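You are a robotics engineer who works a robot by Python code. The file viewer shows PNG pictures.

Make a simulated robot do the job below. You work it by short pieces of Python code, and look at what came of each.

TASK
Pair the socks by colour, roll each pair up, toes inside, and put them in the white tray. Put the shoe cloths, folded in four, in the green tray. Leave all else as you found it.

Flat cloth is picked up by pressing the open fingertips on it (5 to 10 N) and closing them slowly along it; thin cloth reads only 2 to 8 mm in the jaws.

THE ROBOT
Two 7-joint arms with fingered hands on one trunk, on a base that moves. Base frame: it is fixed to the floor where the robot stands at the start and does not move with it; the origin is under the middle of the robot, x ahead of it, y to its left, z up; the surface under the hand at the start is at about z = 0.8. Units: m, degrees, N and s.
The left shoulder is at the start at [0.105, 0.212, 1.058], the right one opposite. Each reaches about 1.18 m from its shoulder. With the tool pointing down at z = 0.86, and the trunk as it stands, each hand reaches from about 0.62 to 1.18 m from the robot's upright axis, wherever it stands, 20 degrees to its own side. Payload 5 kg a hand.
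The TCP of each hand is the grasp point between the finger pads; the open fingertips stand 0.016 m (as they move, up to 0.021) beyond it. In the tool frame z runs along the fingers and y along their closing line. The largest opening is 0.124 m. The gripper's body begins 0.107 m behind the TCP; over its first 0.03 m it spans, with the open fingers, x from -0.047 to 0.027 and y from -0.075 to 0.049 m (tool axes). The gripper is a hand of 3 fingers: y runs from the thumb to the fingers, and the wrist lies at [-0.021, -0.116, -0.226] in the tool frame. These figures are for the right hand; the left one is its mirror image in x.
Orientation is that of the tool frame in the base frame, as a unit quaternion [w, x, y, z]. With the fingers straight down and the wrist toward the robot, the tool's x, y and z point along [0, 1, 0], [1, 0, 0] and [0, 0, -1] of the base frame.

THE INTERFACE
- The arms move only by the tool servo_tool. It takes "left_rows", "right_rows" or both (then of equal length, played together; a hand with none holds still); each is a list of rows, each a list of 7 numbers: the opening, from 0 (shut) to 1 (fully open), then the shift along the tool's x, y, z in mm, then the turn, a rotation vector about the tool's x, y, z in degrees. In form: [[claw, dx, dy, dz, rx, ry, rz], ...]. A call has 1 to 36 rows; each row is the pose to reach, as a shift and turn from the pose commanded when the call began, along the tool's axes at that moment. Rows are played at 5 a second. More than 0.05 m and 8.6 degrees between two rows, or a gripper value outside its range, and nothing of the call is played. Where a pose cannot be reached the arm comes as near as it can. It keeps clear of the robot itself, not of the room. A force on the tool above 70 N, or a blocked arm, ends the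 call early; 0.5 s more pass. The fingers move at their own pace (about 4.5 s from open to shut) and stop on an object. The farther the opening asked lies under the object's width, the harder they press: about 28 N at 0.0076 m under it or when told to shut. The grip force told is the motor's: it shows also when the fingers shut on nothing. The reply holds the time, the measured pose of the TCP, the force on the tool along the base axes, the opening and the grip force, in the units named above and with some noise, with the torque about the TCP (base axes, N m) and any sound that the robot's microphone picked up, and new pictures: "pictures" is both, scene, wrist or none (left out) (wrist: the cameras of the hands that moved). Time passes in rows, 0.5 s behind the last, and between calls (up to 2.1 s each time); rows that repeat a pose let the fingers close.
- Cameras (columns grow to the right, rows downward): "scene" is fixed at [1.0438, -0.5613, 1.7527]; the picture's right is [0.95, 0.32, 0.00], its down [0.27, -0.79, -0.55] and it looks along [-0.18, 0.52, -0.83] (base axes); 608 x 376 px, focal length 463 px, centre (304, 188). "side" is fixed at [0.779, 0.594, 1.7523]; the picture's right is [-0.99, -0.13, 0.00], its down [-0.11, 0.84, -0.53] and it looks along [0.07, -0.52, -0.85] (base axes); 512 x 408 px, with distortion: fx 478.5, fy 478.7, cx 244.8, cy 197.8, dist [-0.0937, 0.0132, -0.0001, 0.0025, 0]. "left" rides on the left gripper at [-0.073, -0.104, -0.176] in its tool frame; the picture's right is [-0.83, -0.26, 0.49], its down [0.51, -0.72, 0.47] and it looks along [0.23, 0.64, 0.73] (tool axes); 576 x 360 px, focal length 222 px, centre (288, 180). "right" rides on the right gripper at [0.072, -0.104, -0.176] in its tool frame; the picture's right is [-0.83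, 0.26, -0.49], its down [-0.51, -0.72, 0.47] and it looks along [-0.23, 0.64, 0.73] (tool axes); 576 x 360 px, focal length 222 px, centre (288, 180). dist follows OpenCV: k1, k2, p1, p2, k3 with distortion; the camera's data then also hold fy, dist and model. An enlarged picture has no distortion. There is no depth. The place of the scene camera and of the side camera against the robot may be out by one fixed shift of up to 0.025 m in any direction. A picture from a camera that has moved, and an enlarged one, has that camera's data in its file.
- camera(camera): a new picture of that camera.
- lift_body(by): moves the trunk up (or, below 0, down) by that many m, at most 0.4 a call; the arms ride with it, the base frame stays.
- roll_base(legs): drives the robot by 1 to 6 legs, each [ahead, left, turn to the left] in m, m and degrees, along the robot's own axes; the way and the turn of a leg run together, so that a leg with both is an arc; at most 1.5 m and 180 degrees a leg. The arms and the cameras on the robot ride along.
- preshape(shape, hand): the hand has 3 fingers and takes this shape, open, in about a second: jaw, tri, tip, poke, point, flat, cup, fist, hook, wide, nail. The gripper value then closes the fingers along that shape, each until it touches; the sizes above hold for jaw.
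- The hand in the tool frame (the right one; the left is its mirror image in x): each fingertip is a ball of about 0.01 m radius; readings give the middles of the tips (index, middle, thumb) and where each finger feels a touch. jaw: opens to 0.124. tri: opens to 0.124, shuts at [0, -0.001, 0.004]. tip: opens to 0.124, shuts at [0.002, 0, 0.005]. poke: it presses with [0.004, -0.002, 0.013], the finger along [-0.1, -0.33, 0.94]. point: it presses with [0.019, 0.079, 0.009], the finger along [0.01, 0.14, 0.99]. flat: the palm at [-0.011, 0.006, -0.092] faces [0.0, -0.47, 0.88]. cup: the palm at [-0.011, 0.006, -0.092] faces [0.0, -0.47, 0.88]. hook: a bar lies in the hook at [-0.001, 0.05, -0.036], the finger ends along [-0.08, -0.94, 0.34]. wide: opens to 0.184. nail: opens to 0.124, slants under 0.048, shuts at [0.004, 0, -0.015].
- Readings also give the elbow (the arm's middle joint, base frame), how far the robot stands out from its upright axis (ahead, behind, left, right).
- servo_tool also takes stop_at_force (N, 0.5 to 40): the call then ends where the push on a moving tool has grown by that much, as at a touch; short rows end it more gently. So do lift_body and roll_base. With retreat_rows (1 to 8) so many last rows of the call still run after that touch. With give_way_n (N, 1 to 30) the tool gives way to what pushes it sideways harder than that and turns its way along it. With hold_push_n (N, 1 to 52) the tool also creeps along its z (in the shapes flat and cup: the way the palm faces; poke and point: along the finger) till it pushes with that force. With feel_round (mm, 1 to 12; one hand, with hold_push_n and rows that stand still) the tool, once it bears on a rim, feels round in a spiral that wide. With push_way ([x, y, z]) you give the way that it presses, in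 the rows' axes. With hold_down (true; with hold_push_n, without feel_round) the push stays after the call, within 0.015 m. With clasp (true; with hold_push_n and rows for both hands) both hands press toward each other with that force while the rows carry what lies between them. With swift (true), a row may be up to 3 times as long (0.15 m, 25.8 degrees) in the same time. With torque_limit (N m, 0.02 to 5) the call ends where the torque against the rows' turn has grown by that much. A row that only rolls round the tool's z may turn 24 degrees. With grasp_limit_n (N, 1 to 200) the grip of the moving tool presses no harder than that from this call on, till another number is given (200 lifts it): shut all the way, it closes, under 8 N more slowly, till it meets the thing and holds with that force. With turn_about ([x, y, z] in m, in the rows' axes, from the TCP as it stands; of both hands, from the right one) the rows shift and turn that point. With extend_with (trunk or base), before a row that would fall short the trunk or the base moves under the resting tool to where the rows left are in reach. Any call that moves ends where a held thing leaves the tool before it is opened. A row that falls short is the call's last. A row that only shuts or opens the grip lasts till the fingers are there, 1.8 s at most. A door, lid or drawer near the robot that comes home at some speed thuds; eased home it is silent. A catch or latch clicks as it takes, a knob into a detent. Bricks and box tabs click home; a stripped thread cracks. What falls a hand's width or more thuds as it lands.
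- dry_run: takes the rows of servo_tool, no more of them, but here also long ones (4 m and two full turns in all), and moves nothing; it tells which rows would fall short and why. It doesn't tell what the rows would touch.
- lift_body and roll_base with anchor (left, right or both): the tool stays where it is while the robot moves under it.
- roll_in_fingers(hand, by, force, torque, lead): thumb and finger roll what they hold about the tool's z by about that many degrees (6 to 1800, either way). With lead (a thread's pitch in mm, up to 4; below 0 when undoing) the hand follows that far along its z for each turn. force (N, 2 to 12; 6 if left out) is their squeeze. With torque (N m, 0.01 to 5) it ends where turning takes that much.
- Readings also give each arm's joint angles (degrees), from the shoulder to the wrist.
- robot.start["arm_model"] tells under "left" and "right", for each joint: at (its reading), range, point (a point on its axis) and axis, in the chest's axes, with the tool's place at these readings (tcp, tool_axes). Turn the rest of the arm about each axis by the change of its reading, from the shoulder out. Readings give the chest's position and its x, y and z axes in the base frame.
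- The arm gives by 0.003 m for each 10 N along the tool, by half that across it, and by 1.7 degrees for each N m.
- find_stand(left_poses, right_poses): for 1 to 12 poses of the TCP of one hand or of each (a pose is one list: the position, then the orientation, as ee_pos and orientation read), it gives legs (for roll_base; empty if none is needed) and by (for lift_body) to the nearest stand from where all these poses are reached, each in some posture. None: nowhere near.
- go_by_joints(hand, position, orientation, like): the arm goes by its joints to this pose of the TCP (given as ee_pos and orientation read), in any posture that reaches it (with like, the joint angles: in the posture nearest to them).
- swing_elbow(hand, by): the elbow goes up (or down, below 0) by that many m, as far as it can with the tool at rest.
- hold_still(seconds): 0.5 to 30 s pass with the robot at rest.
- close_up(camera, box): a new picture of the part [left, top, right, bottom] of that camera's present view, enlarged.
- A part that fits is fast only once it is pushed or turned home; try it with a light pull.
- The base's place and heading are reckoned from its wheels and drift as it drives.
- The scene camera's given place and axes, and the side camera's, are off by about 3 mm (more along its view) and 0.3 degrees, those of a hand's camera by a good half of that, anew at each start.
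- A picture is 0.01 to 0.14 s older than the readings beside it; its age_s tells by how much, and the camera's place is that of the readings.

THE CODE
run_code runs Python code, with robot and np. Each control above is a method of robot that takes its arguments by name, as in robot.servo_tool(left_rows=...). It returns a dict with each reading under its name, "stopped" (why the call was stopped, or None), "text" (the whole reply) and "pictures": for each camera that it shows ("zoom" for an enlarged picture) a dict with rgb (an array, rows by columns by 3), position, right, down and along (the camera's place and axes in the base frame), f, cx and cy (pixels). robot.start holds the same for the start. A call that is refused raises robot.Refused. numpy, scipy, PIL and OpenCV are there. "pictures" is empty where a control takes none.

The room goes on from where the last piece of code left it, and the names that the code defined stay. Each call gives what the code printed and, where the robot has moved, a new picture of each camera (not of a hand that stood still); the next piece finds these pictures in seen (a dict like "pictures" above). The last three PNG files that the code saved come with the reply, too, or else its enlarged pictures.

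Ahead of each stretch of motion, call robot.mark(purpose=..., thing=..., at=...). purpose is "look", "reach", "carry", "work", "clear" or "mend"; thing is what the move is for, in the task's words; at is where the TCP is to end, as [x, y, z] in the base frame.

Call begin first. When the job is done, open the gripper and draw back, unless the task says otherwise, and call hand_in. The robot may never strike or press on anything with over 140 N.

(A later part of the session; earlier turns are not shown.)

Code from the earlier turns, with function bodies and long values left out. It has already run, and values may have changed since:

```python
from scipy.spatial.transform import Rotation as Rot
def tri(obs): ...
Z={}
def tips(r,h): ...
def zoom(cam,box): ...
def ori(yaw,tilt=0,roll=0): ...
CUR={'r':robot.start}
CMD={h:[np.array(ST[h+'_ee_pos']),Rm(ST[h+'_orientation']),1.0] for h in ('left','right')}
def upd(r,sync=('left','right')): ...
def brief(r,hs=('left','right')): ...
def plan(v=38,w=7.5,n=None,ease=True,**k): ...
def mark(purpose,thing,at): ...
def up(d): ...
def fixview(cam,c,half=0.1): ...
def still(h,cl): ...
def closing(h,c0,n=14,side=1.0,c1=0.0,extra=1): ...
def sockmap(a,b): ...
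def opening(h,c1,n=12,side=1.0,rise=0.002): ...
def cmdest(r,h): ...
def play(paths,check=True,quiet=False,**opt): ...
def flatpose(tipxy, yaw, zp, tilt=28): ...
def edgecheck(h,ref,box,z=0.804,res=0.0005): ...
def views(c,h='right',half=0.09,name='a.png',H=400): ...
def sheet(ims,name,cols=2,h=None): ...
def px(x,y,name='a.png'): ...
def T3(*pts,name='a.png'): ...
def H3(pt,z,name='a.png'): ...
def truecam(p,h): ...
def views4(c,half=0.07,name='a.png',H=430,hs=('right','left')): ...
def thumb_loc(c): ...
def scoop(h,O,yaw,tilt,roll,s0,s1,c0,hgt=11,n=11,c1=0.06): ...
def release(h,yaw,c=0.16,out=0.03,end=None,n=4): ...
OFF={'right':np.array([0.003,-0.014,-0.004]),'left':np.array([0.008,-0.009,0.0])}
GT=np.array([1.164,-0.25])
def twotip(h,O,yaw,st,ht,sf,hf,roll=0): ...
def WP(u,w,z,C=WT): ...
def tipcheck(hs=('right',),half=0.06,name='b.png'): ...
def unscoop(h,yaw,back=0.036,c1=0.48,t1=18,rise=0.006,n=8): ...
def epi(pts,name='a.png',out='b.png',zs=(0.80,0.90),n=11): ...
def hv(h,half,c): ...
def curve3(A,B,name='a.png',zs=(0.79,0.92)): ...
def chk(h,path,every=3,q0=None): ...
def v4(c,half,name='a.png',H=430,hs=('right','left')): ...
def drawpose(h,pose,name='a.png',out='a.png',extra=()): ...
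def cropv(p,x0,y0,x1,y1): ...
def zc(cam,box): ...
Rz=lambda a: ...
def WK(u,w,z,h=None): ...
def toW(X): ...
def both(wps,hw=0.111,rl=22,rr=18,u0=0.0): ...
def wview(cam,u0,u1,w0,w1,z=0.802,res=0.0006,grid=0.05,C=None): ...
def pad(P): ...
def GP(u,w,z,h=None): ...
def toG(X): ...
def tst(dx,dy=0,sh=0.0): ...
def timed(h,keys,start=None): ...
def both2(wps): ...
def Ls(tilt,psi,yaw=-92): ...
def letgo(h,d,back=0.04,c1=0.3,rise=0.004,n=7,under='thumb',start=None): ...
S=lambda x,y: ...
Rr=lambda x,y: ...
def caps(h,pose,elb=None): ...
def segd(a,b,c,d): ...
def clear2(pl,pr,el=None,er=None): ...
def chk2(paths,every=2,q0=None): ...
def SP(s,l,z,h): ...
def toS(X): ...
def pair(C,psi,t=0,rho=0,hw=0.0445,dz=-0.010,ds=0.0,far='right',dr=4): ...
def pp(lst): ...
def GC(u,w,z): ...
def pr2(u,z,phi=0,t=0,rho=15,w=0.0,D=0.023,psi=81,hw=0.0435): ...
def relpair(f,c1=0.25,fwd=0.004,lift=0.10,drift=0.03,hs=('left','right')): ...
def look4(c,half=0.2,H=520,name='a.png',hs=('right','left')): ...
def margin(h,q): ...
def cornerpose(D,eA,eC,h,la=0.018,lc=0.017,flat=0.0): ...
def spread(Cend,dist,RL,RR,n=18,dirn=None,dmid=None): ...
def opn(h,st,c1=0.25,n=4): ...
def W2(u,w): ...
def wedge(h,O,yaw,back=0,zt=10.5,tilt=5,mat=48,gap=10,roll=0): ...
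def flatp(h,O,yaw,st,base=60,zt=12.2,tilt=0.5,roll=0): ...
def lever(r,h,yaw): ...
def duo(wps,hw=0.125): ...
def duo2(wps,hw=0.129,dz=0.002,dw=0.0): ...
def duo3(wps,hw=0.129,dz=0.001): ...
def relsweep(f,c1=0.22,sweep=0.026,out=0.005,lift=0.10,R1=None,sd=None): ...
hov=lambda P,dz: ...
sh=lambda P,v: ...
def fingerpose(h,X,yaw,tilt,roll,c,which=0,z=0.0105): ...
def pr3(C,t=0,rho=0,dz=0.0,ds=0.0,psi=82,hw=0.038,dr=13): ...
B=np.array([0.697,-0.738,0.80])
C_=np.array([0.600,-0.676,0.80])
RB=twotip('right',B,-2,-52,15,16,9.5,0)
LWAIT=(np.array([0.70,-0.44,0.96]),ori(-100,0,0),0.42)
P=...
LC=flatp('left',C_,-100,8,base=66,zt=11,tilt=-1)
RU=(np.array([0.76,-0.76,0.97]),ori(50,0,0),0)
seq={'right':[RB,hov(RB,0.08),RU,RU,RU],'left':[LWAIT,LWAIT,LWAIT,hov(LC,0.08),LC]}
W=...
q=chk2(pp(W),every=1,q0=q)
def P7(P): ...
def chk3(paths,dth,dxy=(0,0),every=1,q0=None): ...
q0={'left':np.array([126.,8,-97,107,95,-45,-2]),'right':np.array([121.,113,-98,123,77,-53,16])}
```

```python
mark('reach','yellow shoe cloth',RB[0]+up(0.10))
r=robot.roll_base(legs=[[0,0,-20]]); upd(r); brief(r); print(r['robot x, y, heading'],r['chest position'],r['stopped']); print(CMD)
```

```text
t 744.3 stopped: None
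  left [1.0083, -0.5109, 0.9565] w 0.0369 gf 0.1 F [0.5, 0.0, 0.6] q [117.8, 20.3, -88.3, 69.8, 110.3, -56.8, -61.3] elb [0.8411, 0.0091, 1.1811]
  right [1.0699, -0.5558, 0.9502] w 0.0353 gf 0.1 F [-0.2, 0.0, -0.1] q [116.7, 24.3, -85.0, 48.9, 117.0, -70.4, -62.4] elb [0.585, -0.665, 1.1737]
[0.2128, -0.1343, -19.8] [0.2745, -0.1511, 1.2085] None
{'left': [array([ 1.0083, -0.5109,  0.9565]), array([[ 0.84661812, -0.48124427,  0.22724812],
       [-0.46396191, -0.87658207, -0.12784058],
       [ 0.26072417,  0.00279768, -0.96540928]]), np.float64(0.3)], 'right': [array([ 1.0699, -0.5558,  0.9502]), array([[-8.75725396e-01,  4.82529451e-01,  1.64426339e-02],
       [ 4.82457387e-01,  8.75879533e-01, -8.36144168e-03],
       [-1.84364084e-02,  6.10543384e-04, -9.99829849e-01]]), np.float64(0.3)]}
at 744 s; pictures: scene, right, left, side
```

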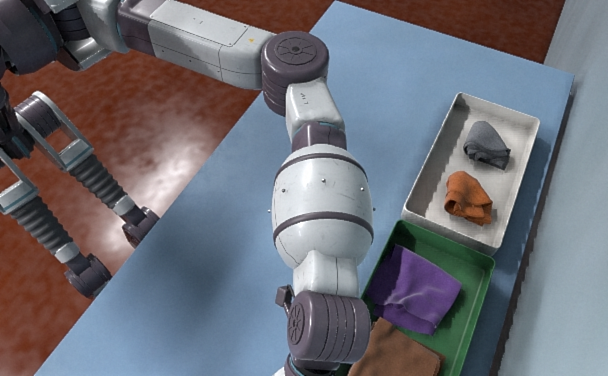

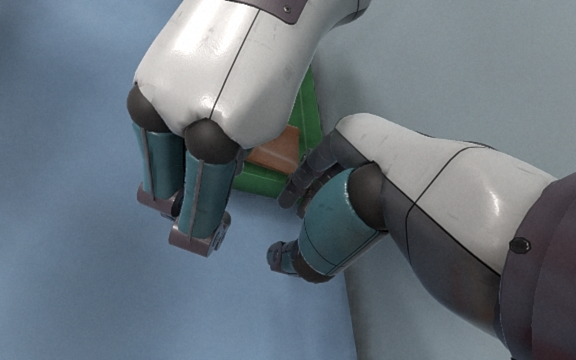

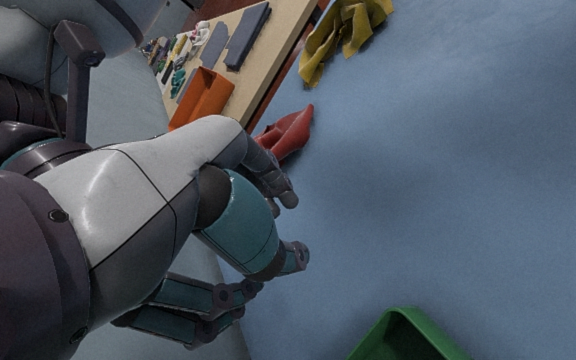

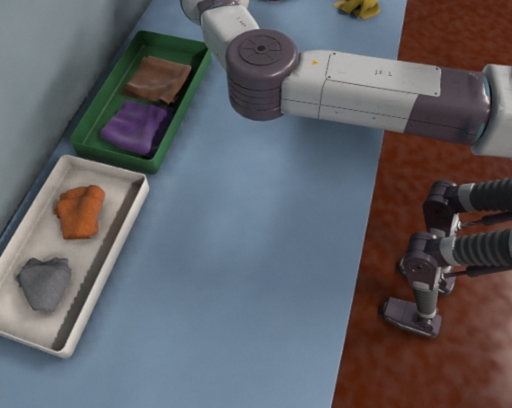

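```python
c=GC(0.08,-0.01,0.815)
Z['L5_yel']=zoom('left',[270,0,420,94]); Z['L5_yel']=truecam(Z['L5_yel'],'left')
sheet([fixview('scene',c,0.11),fixview('side',c,0.11),wview('scene',-0.2,0.22,-0.13,0.12,res=0.0005,z=0.815,C=GT),Z['L5_yel']],'a.png',h=540)
```

```text
at 744 s; pictures: a.png
```

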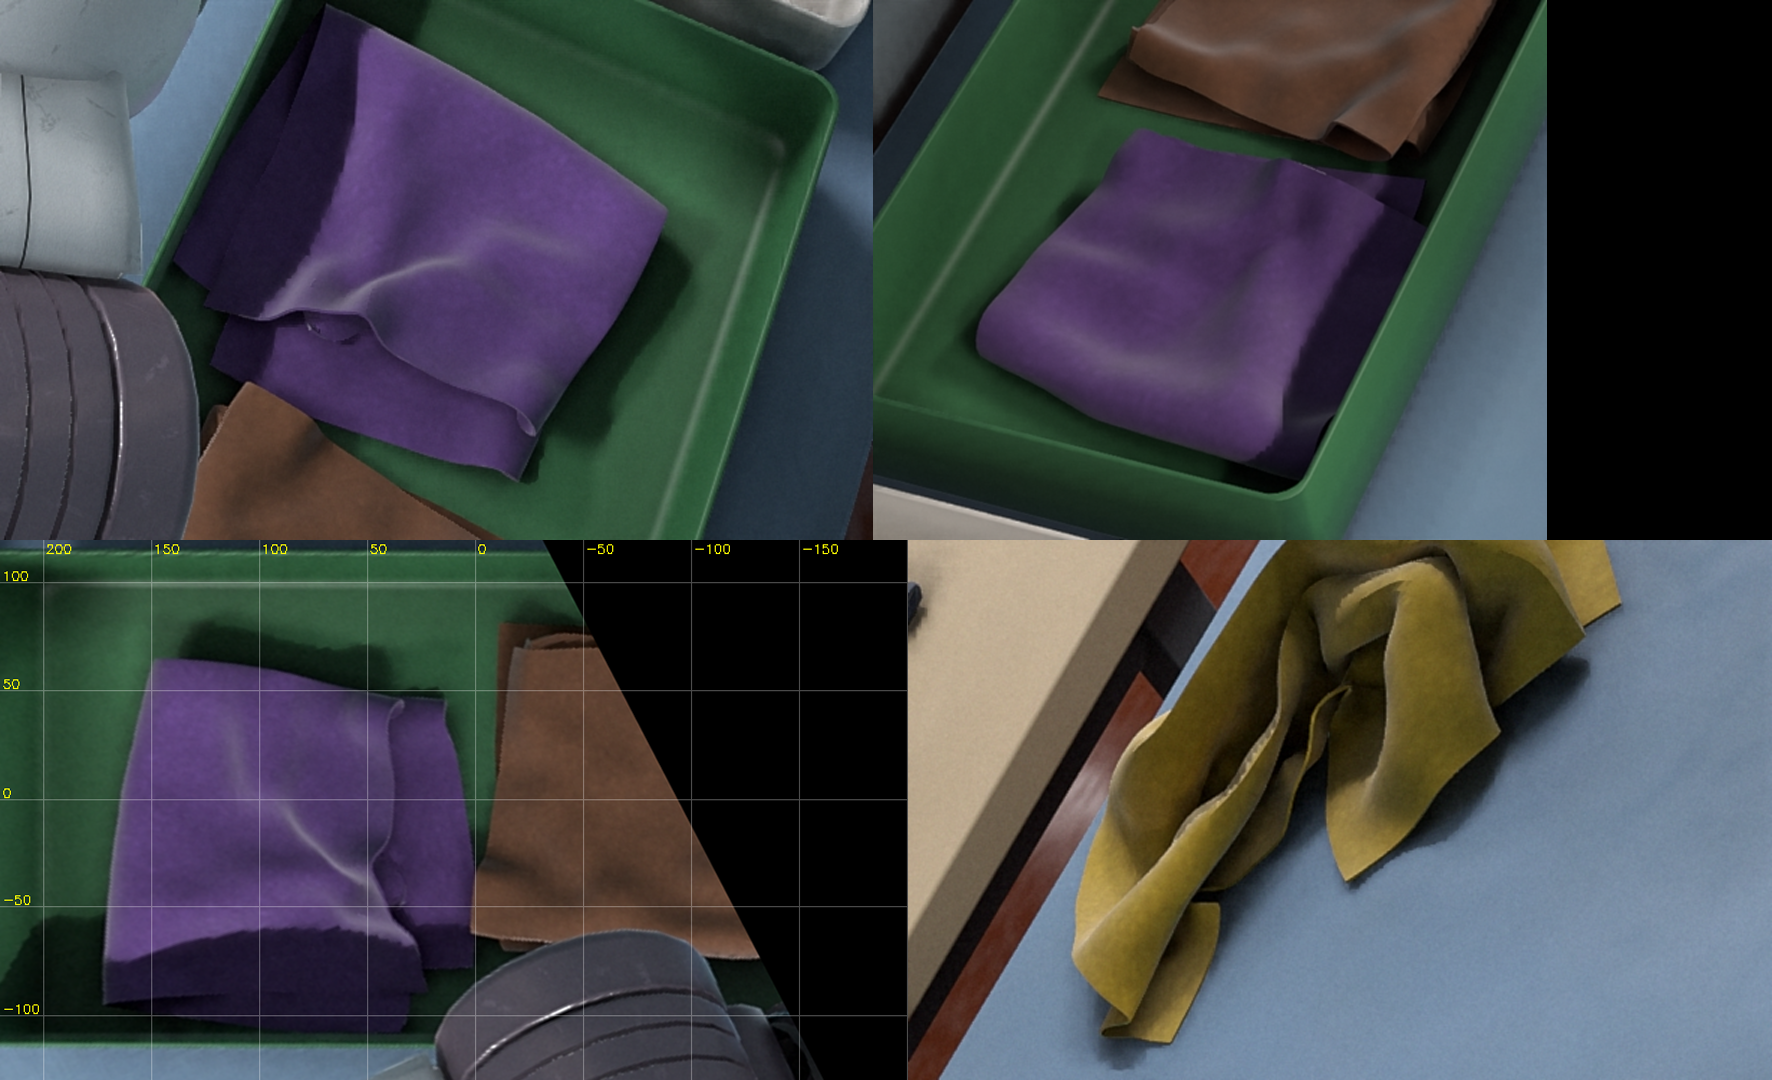

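```python
LWAIT=(np.array([0.70,-0.47,0.95]),ori(-104,0,0),0.40)
P=plan(v=36,w=7,right=[(np.array([0.98,-0.65,0.985]),ori(45,0,0),0.33),(np.array([0.80,-0.73,0.965]),ori(14,0,0),0.36),hov(RB,0.085)],left=[(np.array([0.89,-0.47,0.975]),ori(-115,0,10),0.35),LWAIT])
print(len(P['left'])); q=chk2(P,every=3)
r=play(P)
c=np.array([0.66,-0.73,0.81])
V=[hv('right',0.10,c),hv('left',0.10,c)]
try: V.append(zoom('side',[325,0,390,30]))
except Exception as e: print(e)
sheet(V,'a.png',h=600)
```

```text
16
0 (np.float64(0.022), 6, 6) {'left': (0, 0, 70), 'right': (0, 0, 49)}
3 (np.float64(0.071), 5, 3) {'left': (0, 0, 83), 'right': (0, 0, 63)}
6 (np.float64(0.11), 5, 3) {'left': (0, 0, 93), 'right': (0, 0, 81)}
9 (np.float64(0.141), 5, 3) {'left': (0, 0, 102), 'right': (0, 0, 98)}
12 (np.float64(0.149), 5, 3) {'left': (0, 0, 110), 'right': (0, 0, 111)}
15 (np.float64(0.138), 3, 8) {'left': (0, 0, 114), 'right': (0, 0, 117)}
{'left': array([ 126.,   27., -100.,  114.,   90.,  -45.,    4.]), 'right': array([ 121.,   83., -100.,  117.,   74.,  -51.,   22.])}
t 748.4 stopped: None
  right [0.6763, -0.7359, 0.8959] w 0.0453 gf 0.1 F [0.0, -0.2, 0.0] q [119.9, 82.8, -98.6, 117.5, 74.2, -51.6, 21.9] elb [0.1469, -0.8318, 1.192]
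  left [0.6999, -0.4711, 0.9495] w 0.0487 gf 0.0 F [0.2, -0.4, 0.4] q [126.0, 26.9, -99.3, 114.1, 90.4, -45.1, 3.2] elb [0.84, 0.064, 1.2371]
   left joints allow a turn about the tool's z of: [180.0, -150.0] | right joints allow a turn about the tool's z of: [140.0, -190.0]
at 748 s; pictures: scene, right, left, side, a.png
```

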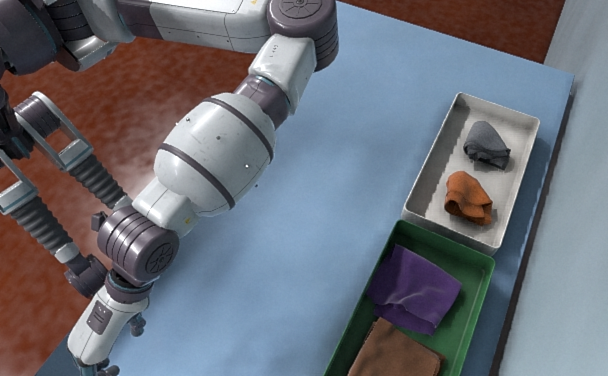

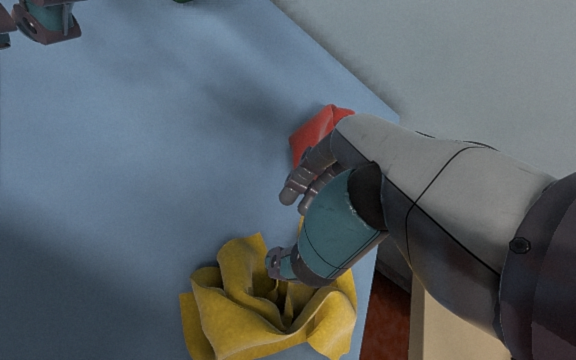

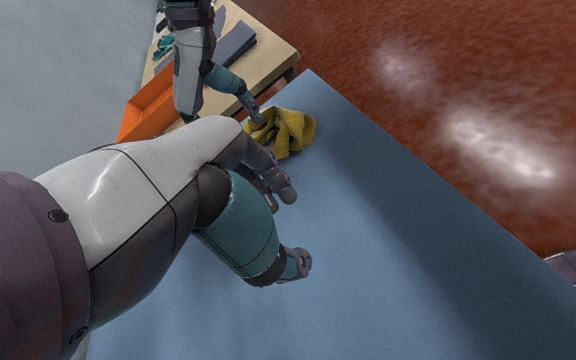

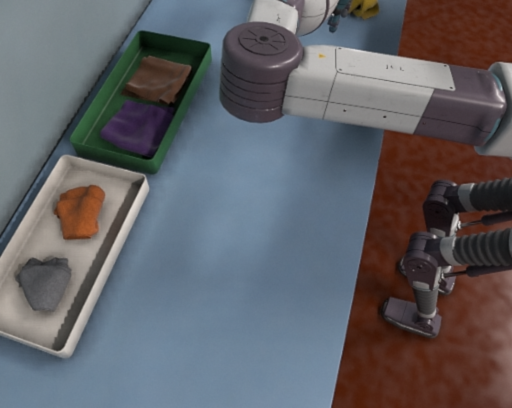

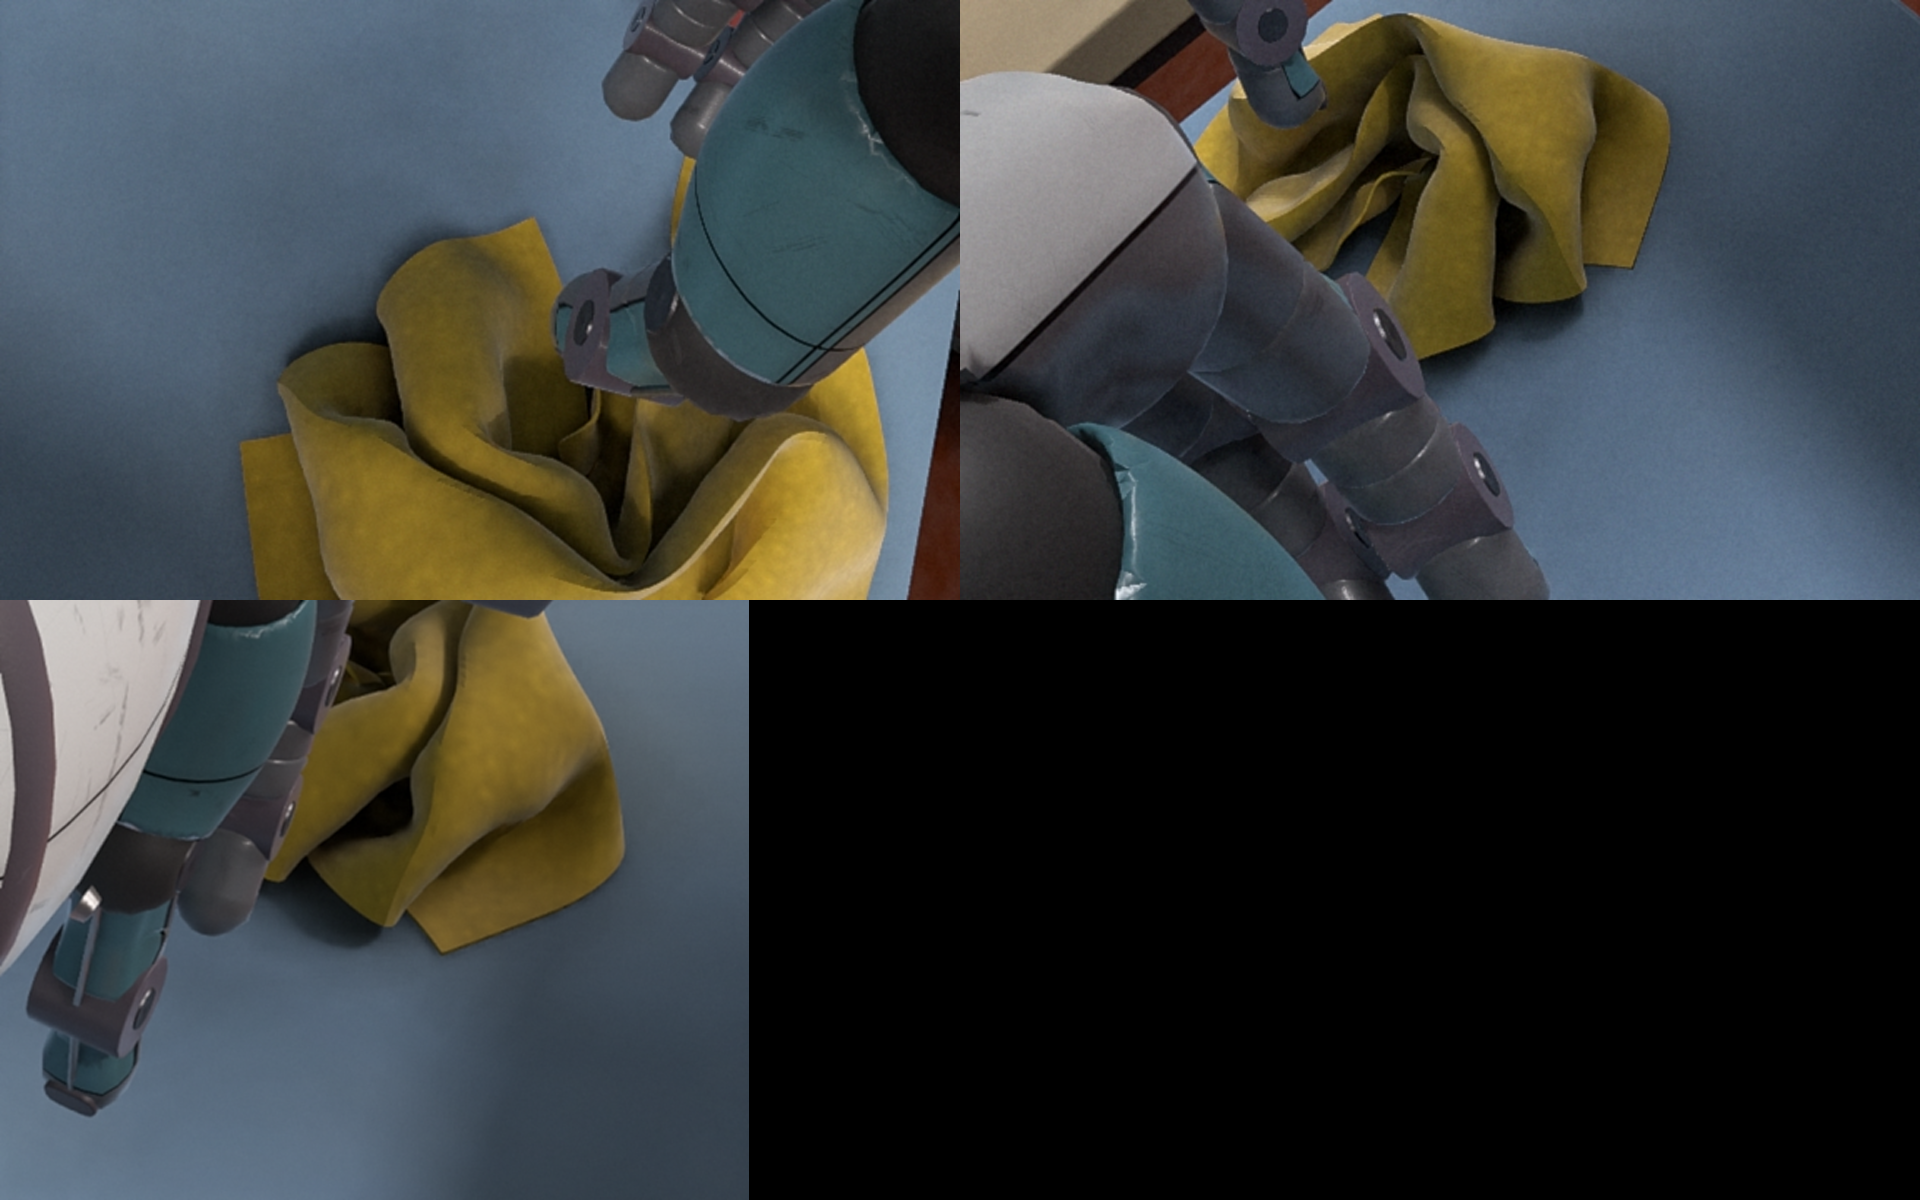

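```python
for nm,pts in [('C',((241,441),(1633,268))),('C3',((241,441),(1633,268),(442,953))),('f3',((277,382),(1585,290))),('f1',((377,310),(1494,328))),('f1 3',((377,310),(1494,328),(278,882)))]:
    X,e=T3(*pts); print(nm,X,e)
for nm,pt,z in [('B',(534,218),0.806),('B',(534,218),0.812),('e1',(500,231),0.806),('e2',(563,290),0.803),('e3',(590,400),0.803),('C',(241,441),0.802),('Ce',(290,435),0.802),('Ce2',(258,595),0.802),('foot',(490,290),0.806),('foot2',(508,380),0.806),('C L',(1633,268),0.802),('C side',(442,953),0.802)]:
    print(nm,H3(pt,z).round(4))
p=Z['L5_yel']
print(tri([px(534,218),(p,*( (1347-907)/ (540/p['rgb'].shape[0]), (880-540)/(540/p['rgb'].shape[0]) ))]))
```

```text
C [ 0.6049 -0.6828  0.8068] [0.0048 0.0048]
C3 [ 0.6028 -0.6828  0.8046] [0.0026 0.0071 0.0045]
f3 [ 0.6209 -0.6839  0.8124] [0.0047 0.0047]
f1 [ 0.6495 -0.7017  0.8093] [0.0046 0.0046]
f1 3 [ 0.6476 -0.7011  0.8086] [0.0026 0.0067 0.0042]
B [ 0.6952 -0.7389  0.806 ]
B [ 0.6929 -0.7372  0.812 ]
e1 [ 0.6855 -0.7288  0.806 ]
e2 [ 0.6768 -0.7594  0.803 ]
e3 [ 0.6462 -0.7816  0.803 ]
C [ 0.6004 -0.6822  0.802 ]
Ce [ 0.6058 -0.6939  0.802 ]
Ce2 [ 0.5689 -0.7048  0.802 ]
foot [ 0.6655 -0.7332  0.806 ]
foot2 [ 0.6414 -0.7501  0.806 ]
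C L [ 0.6088 -0.6889  0.802 ]
C side [ 0.5983 -0.6834  0.802 ]
(array([ 0.7018212 , -0.74533923,  0.79845671]), [0.005280002494998604, 0.005280002494998331])
at 748 s; pictures: none, as the robot has not moved
```

```python
B=np.array([0.696,-0.740,0.80])
RB=twotip('right',B,14,-63,12.0,16,9.8,0)
P=plan(n=7,right=[hov(RB,0.04),hov(RB,0.007)])
r=play(P)
r=play({'right':[tuple(CMD['right'])]*4},hold_push_n=6); print(lever(r,'right',14),[(a-OFF['right']).round(4) for a in tips(r,'right')])
c=np.array([0.675,-0.74,0.81])
V=[hv('right',0.07,c),hv('left',0.09,c)]
sheet(V,'a.png',h=600)
```

```text
t 750.2 stopped: None
  right [0.6719, -0.7418, 0.8165] w 0.0567 gf 0.2 F [-0.3, -0.2, 0.1] q [112.0, 82.2, -100.5, 111.5, 85.3, -37.8, -5.5] elb [0.1498, -0.832, 1.1781]
   right joints allow a turn about the tool's z of: [160.0, -170.0]
t 751.4 stopped: None
  right [0.6724, -0.7417, 0.8125] w 0.0567 gf 0.1 F [-0.2, -0.6, 4.7] q [111.4, 82.1, -100.5, 111.3, 85.0, -36.8, -5.5] elb [0.1501, -0.832, 1.176]
   left_mean force: [0.0, -0.35, 0.18] | right_mean force: [-0.17, -0.43, 2.69] | right_touch: [[0.0134, 0.0394, 0.0162], [-0.0094, 0.0359, 0.0151], -] | right joints allow a turn about the tool's z of: [160.0, -170.0]
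(44, 4.7) [array([ 0.7092, -0.7276,  0.8093]), array([ 0.7148, -0.7513,  0.8099]), array([ 0.6364, -0.7549,  0.8126])]
at 751 s; pictures: scene, right, side, a.png
```

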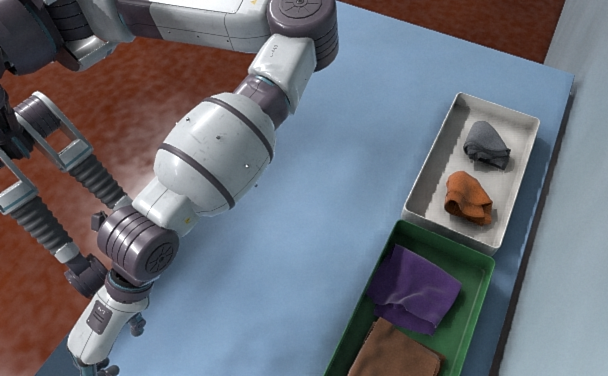

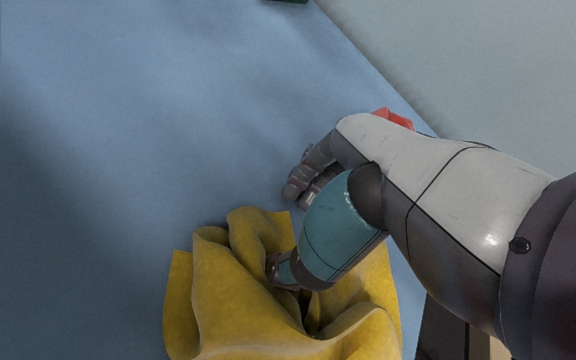

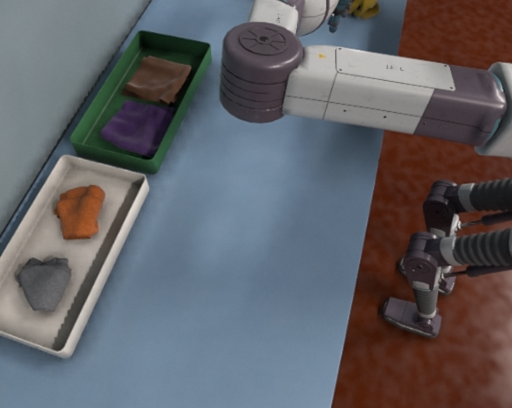

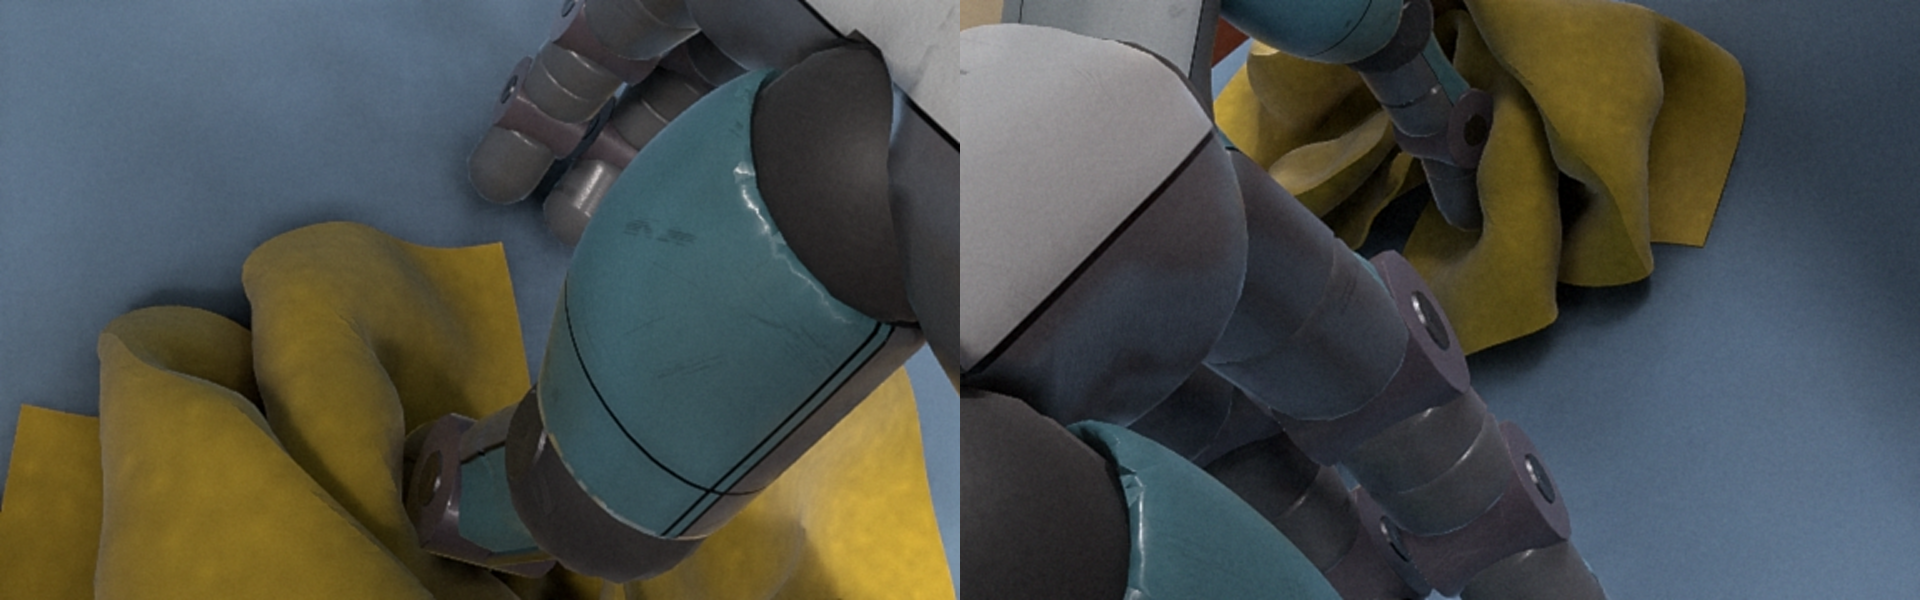

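```python
Rt=ori(14,-0.2,0); p0=CMD['right'][0]-up(0.001)
rows=[(p0,Rt,RB[2])]*2+[(p-up(0.001),Rt,c) for p,R,c in closing('right',RB[2],n=14,side=-1)]
mark('work','yellow shoe cloth',rows[-1][0])
r=play({'right':rows},hold_push_n=6.5); print(lever(r,'right',14),[(a-OFF['right']).round(4) for a in tips(r,'right')])
c=np.array([0.655,-0.745,0.815])
V=[hv('right',0.07,c),hv('left',0.09,c)]
sheet(V,'a.png',h=600)
```

```text
t 755.3 stopped: None
  right [0.6477, -0.748, 0.8111] w 0.0065 gf 28.3 F [0.9, -0.5, 9.4] q [110.0, 85.6, -100.2, 112.9, 86.8, -34.6, -8.7] elb [0.1219, -0.827, 1.179]
   left_mean force: [-0.09, -0.36, 0.29] | right_mean force: [1.7, -0.64, 7.96] | right_touch: [[0.0136, 0.0132, 0.0149], -, -] | right joints allow a turn about the tool's z of: [160.0, -180.0]
(13, 9.4) [array([ 0.6603, -0.7393,  0.8099]), array([ 0.6625, -0.7632,  0.8114]), array([ 0.6425, -0.7509,  0.813 ])]
at 755 s; pictures: scene, right, side, a.png
```

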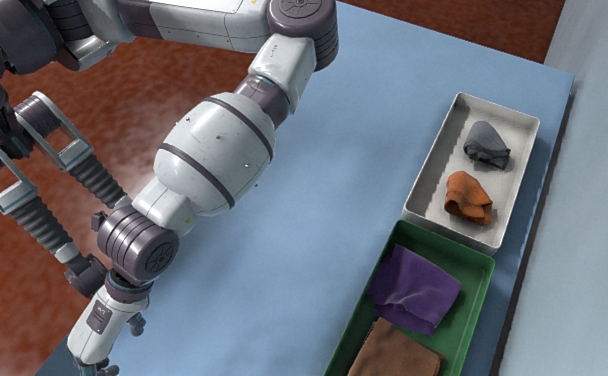

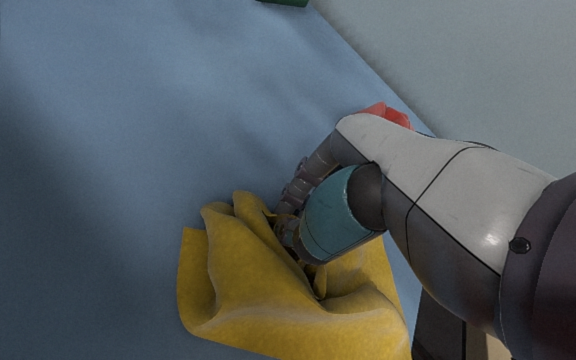

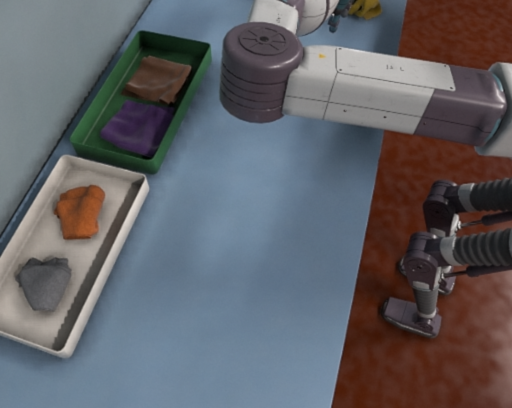

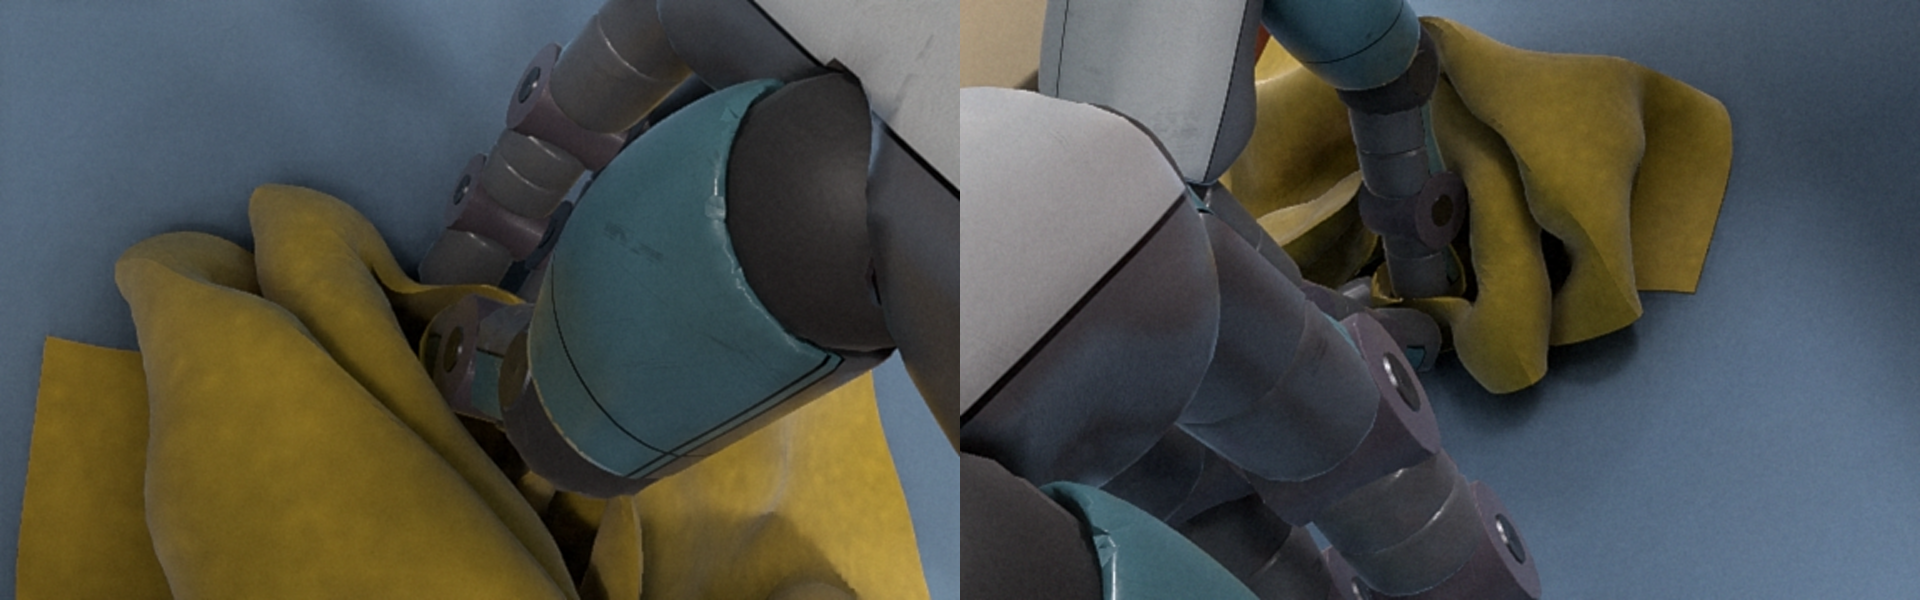

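```python
CMD['right'][0]=np.array(CUR['r']['right_ee_pos'])
P=plan(v=18,w=5,right=[(np.array([0.66,-0.748,0.84]),ori(16,0,0),0),(np.array([0.70,-0.752,0.90]),ori(28,0,0),0),(np.array([0.74,-0.757,0.945]),ori(45,0,0),0)],
       left=[(np.array([0.635,-0.575,0.92]),ori(-104,0,0),0.40)])
chk2(P,every=3)
mark('carry','yellow shoe cloth',[0.74,-0.757,0.945])
r=play(P)
c=np.array([0.64,-0.73,0.83])
V=[hv('right',0.14,c),hv('left',0.12,c)]
sheet(V,'a.png',h=600)
```

```text
0 (np.float64(0.17), 5, 3) {'left': (0, 0, 114), 'right': (0, 0, 112)}
3 (np.float64(0.126), 5, 3) {'left': (0, 0, 112), 'right': (0, 0, 111)}
6 (np.float64(0.101), 5, 3) {'left': (0, 0, 110), 'right': (0, 0, 106)}
9 (np.float64(0.102), 5, 3) {'left': (0, 0, 108), 'right': (0, 0, 97)}
11 (np.float64(0.109), 5, 3) {'left': (0, 0, 107), 'right': (0, 0, 95)}
{'left': array([ 124.,   12., -101.,  107.,   82.,  -43.,   15.]), 'right': array([118.,  73., -91.,  95., 117., -61., -50.])}
t 758.2 stopped: None
  right [0.7389, -0.7573, 0.9406] w 0.0019 gf 27.6 F [-0.4, 0.0, -0.7] q [117.2, 72.8, -90.2, 95.2, 116.5, -61.3, -50.3] elb [0.231, -0.837, 1.189]
  left [0.6343, -0.575, 0.9194] w 0.0487 gf 0.0 F [0.1, -0.1, 0.6] q [123.9, 12.2, -100.4, 107.0, 82.4, -43.8, 14.3] elb [0.831, -0.0589, 1.2229]
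   left joints allow a turn about the tool's z of: [180.0, -150.0] | right joints allow a turn about the tool's z of: [200.0, -140.0]
at 759 s; pictures: scene, right, left, side, a.png
```

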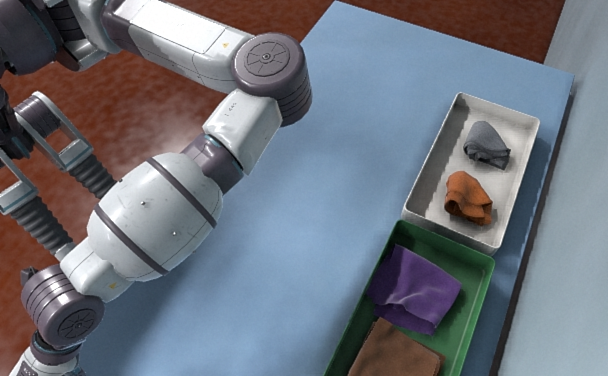

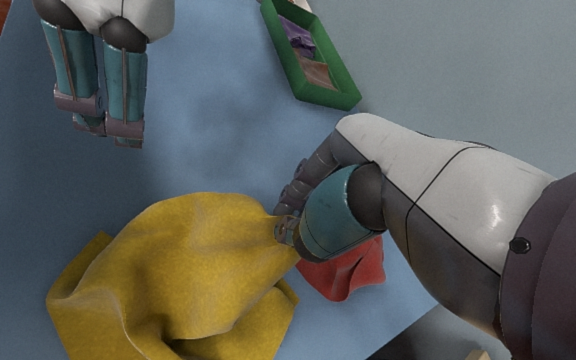

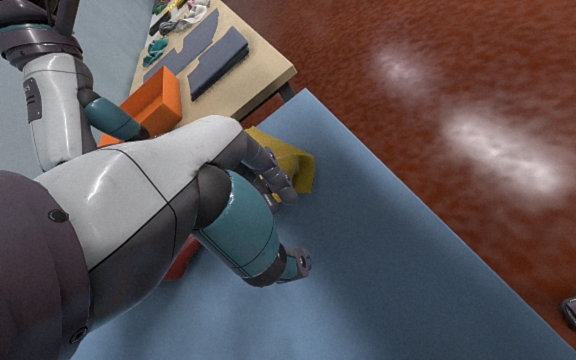

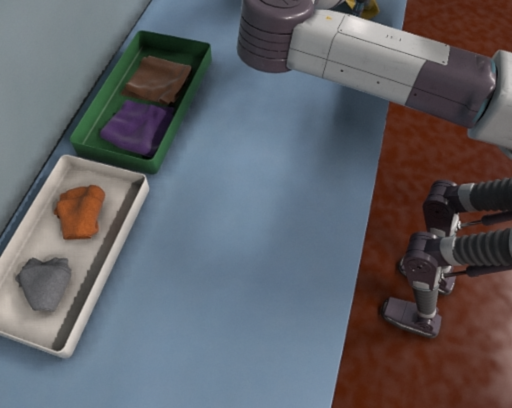

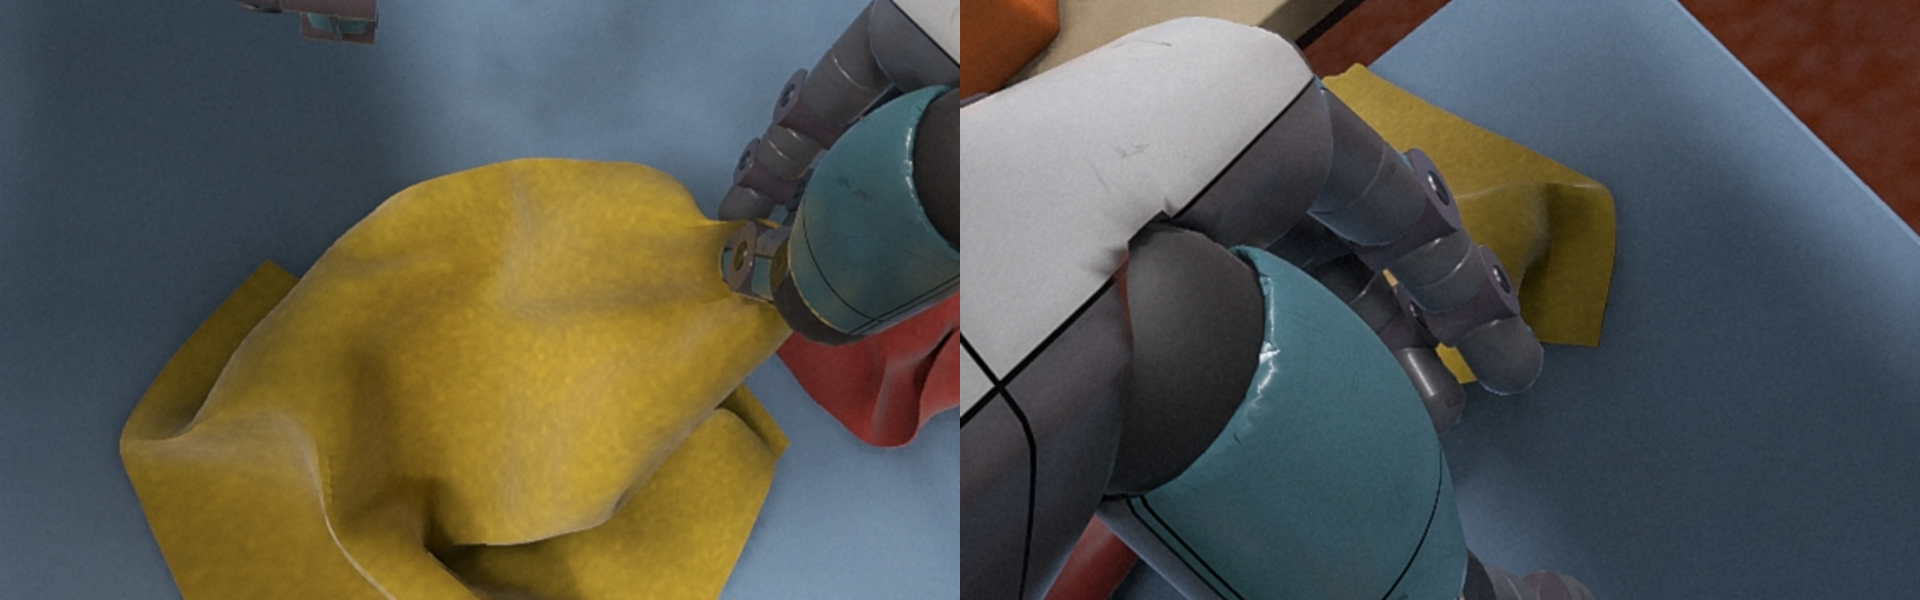

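```python
P=plan(n=7,right=[(np.array([0.787,-0.772,0.945]),ori(52,0,0),0)],left=[(np.array([0.612,-0.645,0.915]),ori(-108,0,0),0.40)])
chk2(P,every=3)
r=play(P)
c=np.array([0.61,-0.72,0.82])
V=[hv('right',0.12,c),hv('left',0.10,c)]
try: V.append(zoom('side',[325,0,390,30]))
except Exception as e: print(e)
sheet(V,'a.png',h=600)
```

```text
0 (np.float64(0.109), 5, 3) {'left': (0, 0, 106), 'right': (0, 0, 94)}
3 (np.float64(0.122), 5, 1) {'left': (0, 0, 101), 'right': (0, 0, 88)}
6 (np.float64(0.118), 6, 8) {'left': (0, 0, 97), 'right': (0, 0, 84)}
{'left': array([122.,   4., -99.,  98.,  86., -44.,   8.]), 'right': array([117.,  65., -89.,  84., 120., -67., -60.])}
t 760.6 stopped: None
  right [0.7863, -0.7723, 0.9451] w 0.0019 gf 28.4 F [0.0, 0.0, -0.4] q [117.3, 65.5, -89.4, 84.2, 120.5, -67.1, -60.1] elb [0.2919, -0.8319, 1.1869]
  left [0.6126, -0.6446, 0.9151] w 0.0487 gf 0.1 F [-0.2, -0.4, 0.3] q [122.2, 3.7, -99.1, 97.8, 85.8, -44.1, 8.5] elb [0.8121, -0.1271, 1.2101]
   left joints allow a turn about the tool's z of: [130.0, -150.0] | right joints allow a turn about the tool's z of: [210.0, -120.0]
at 761 s; pictures: scene, right, left, side, a.png
```

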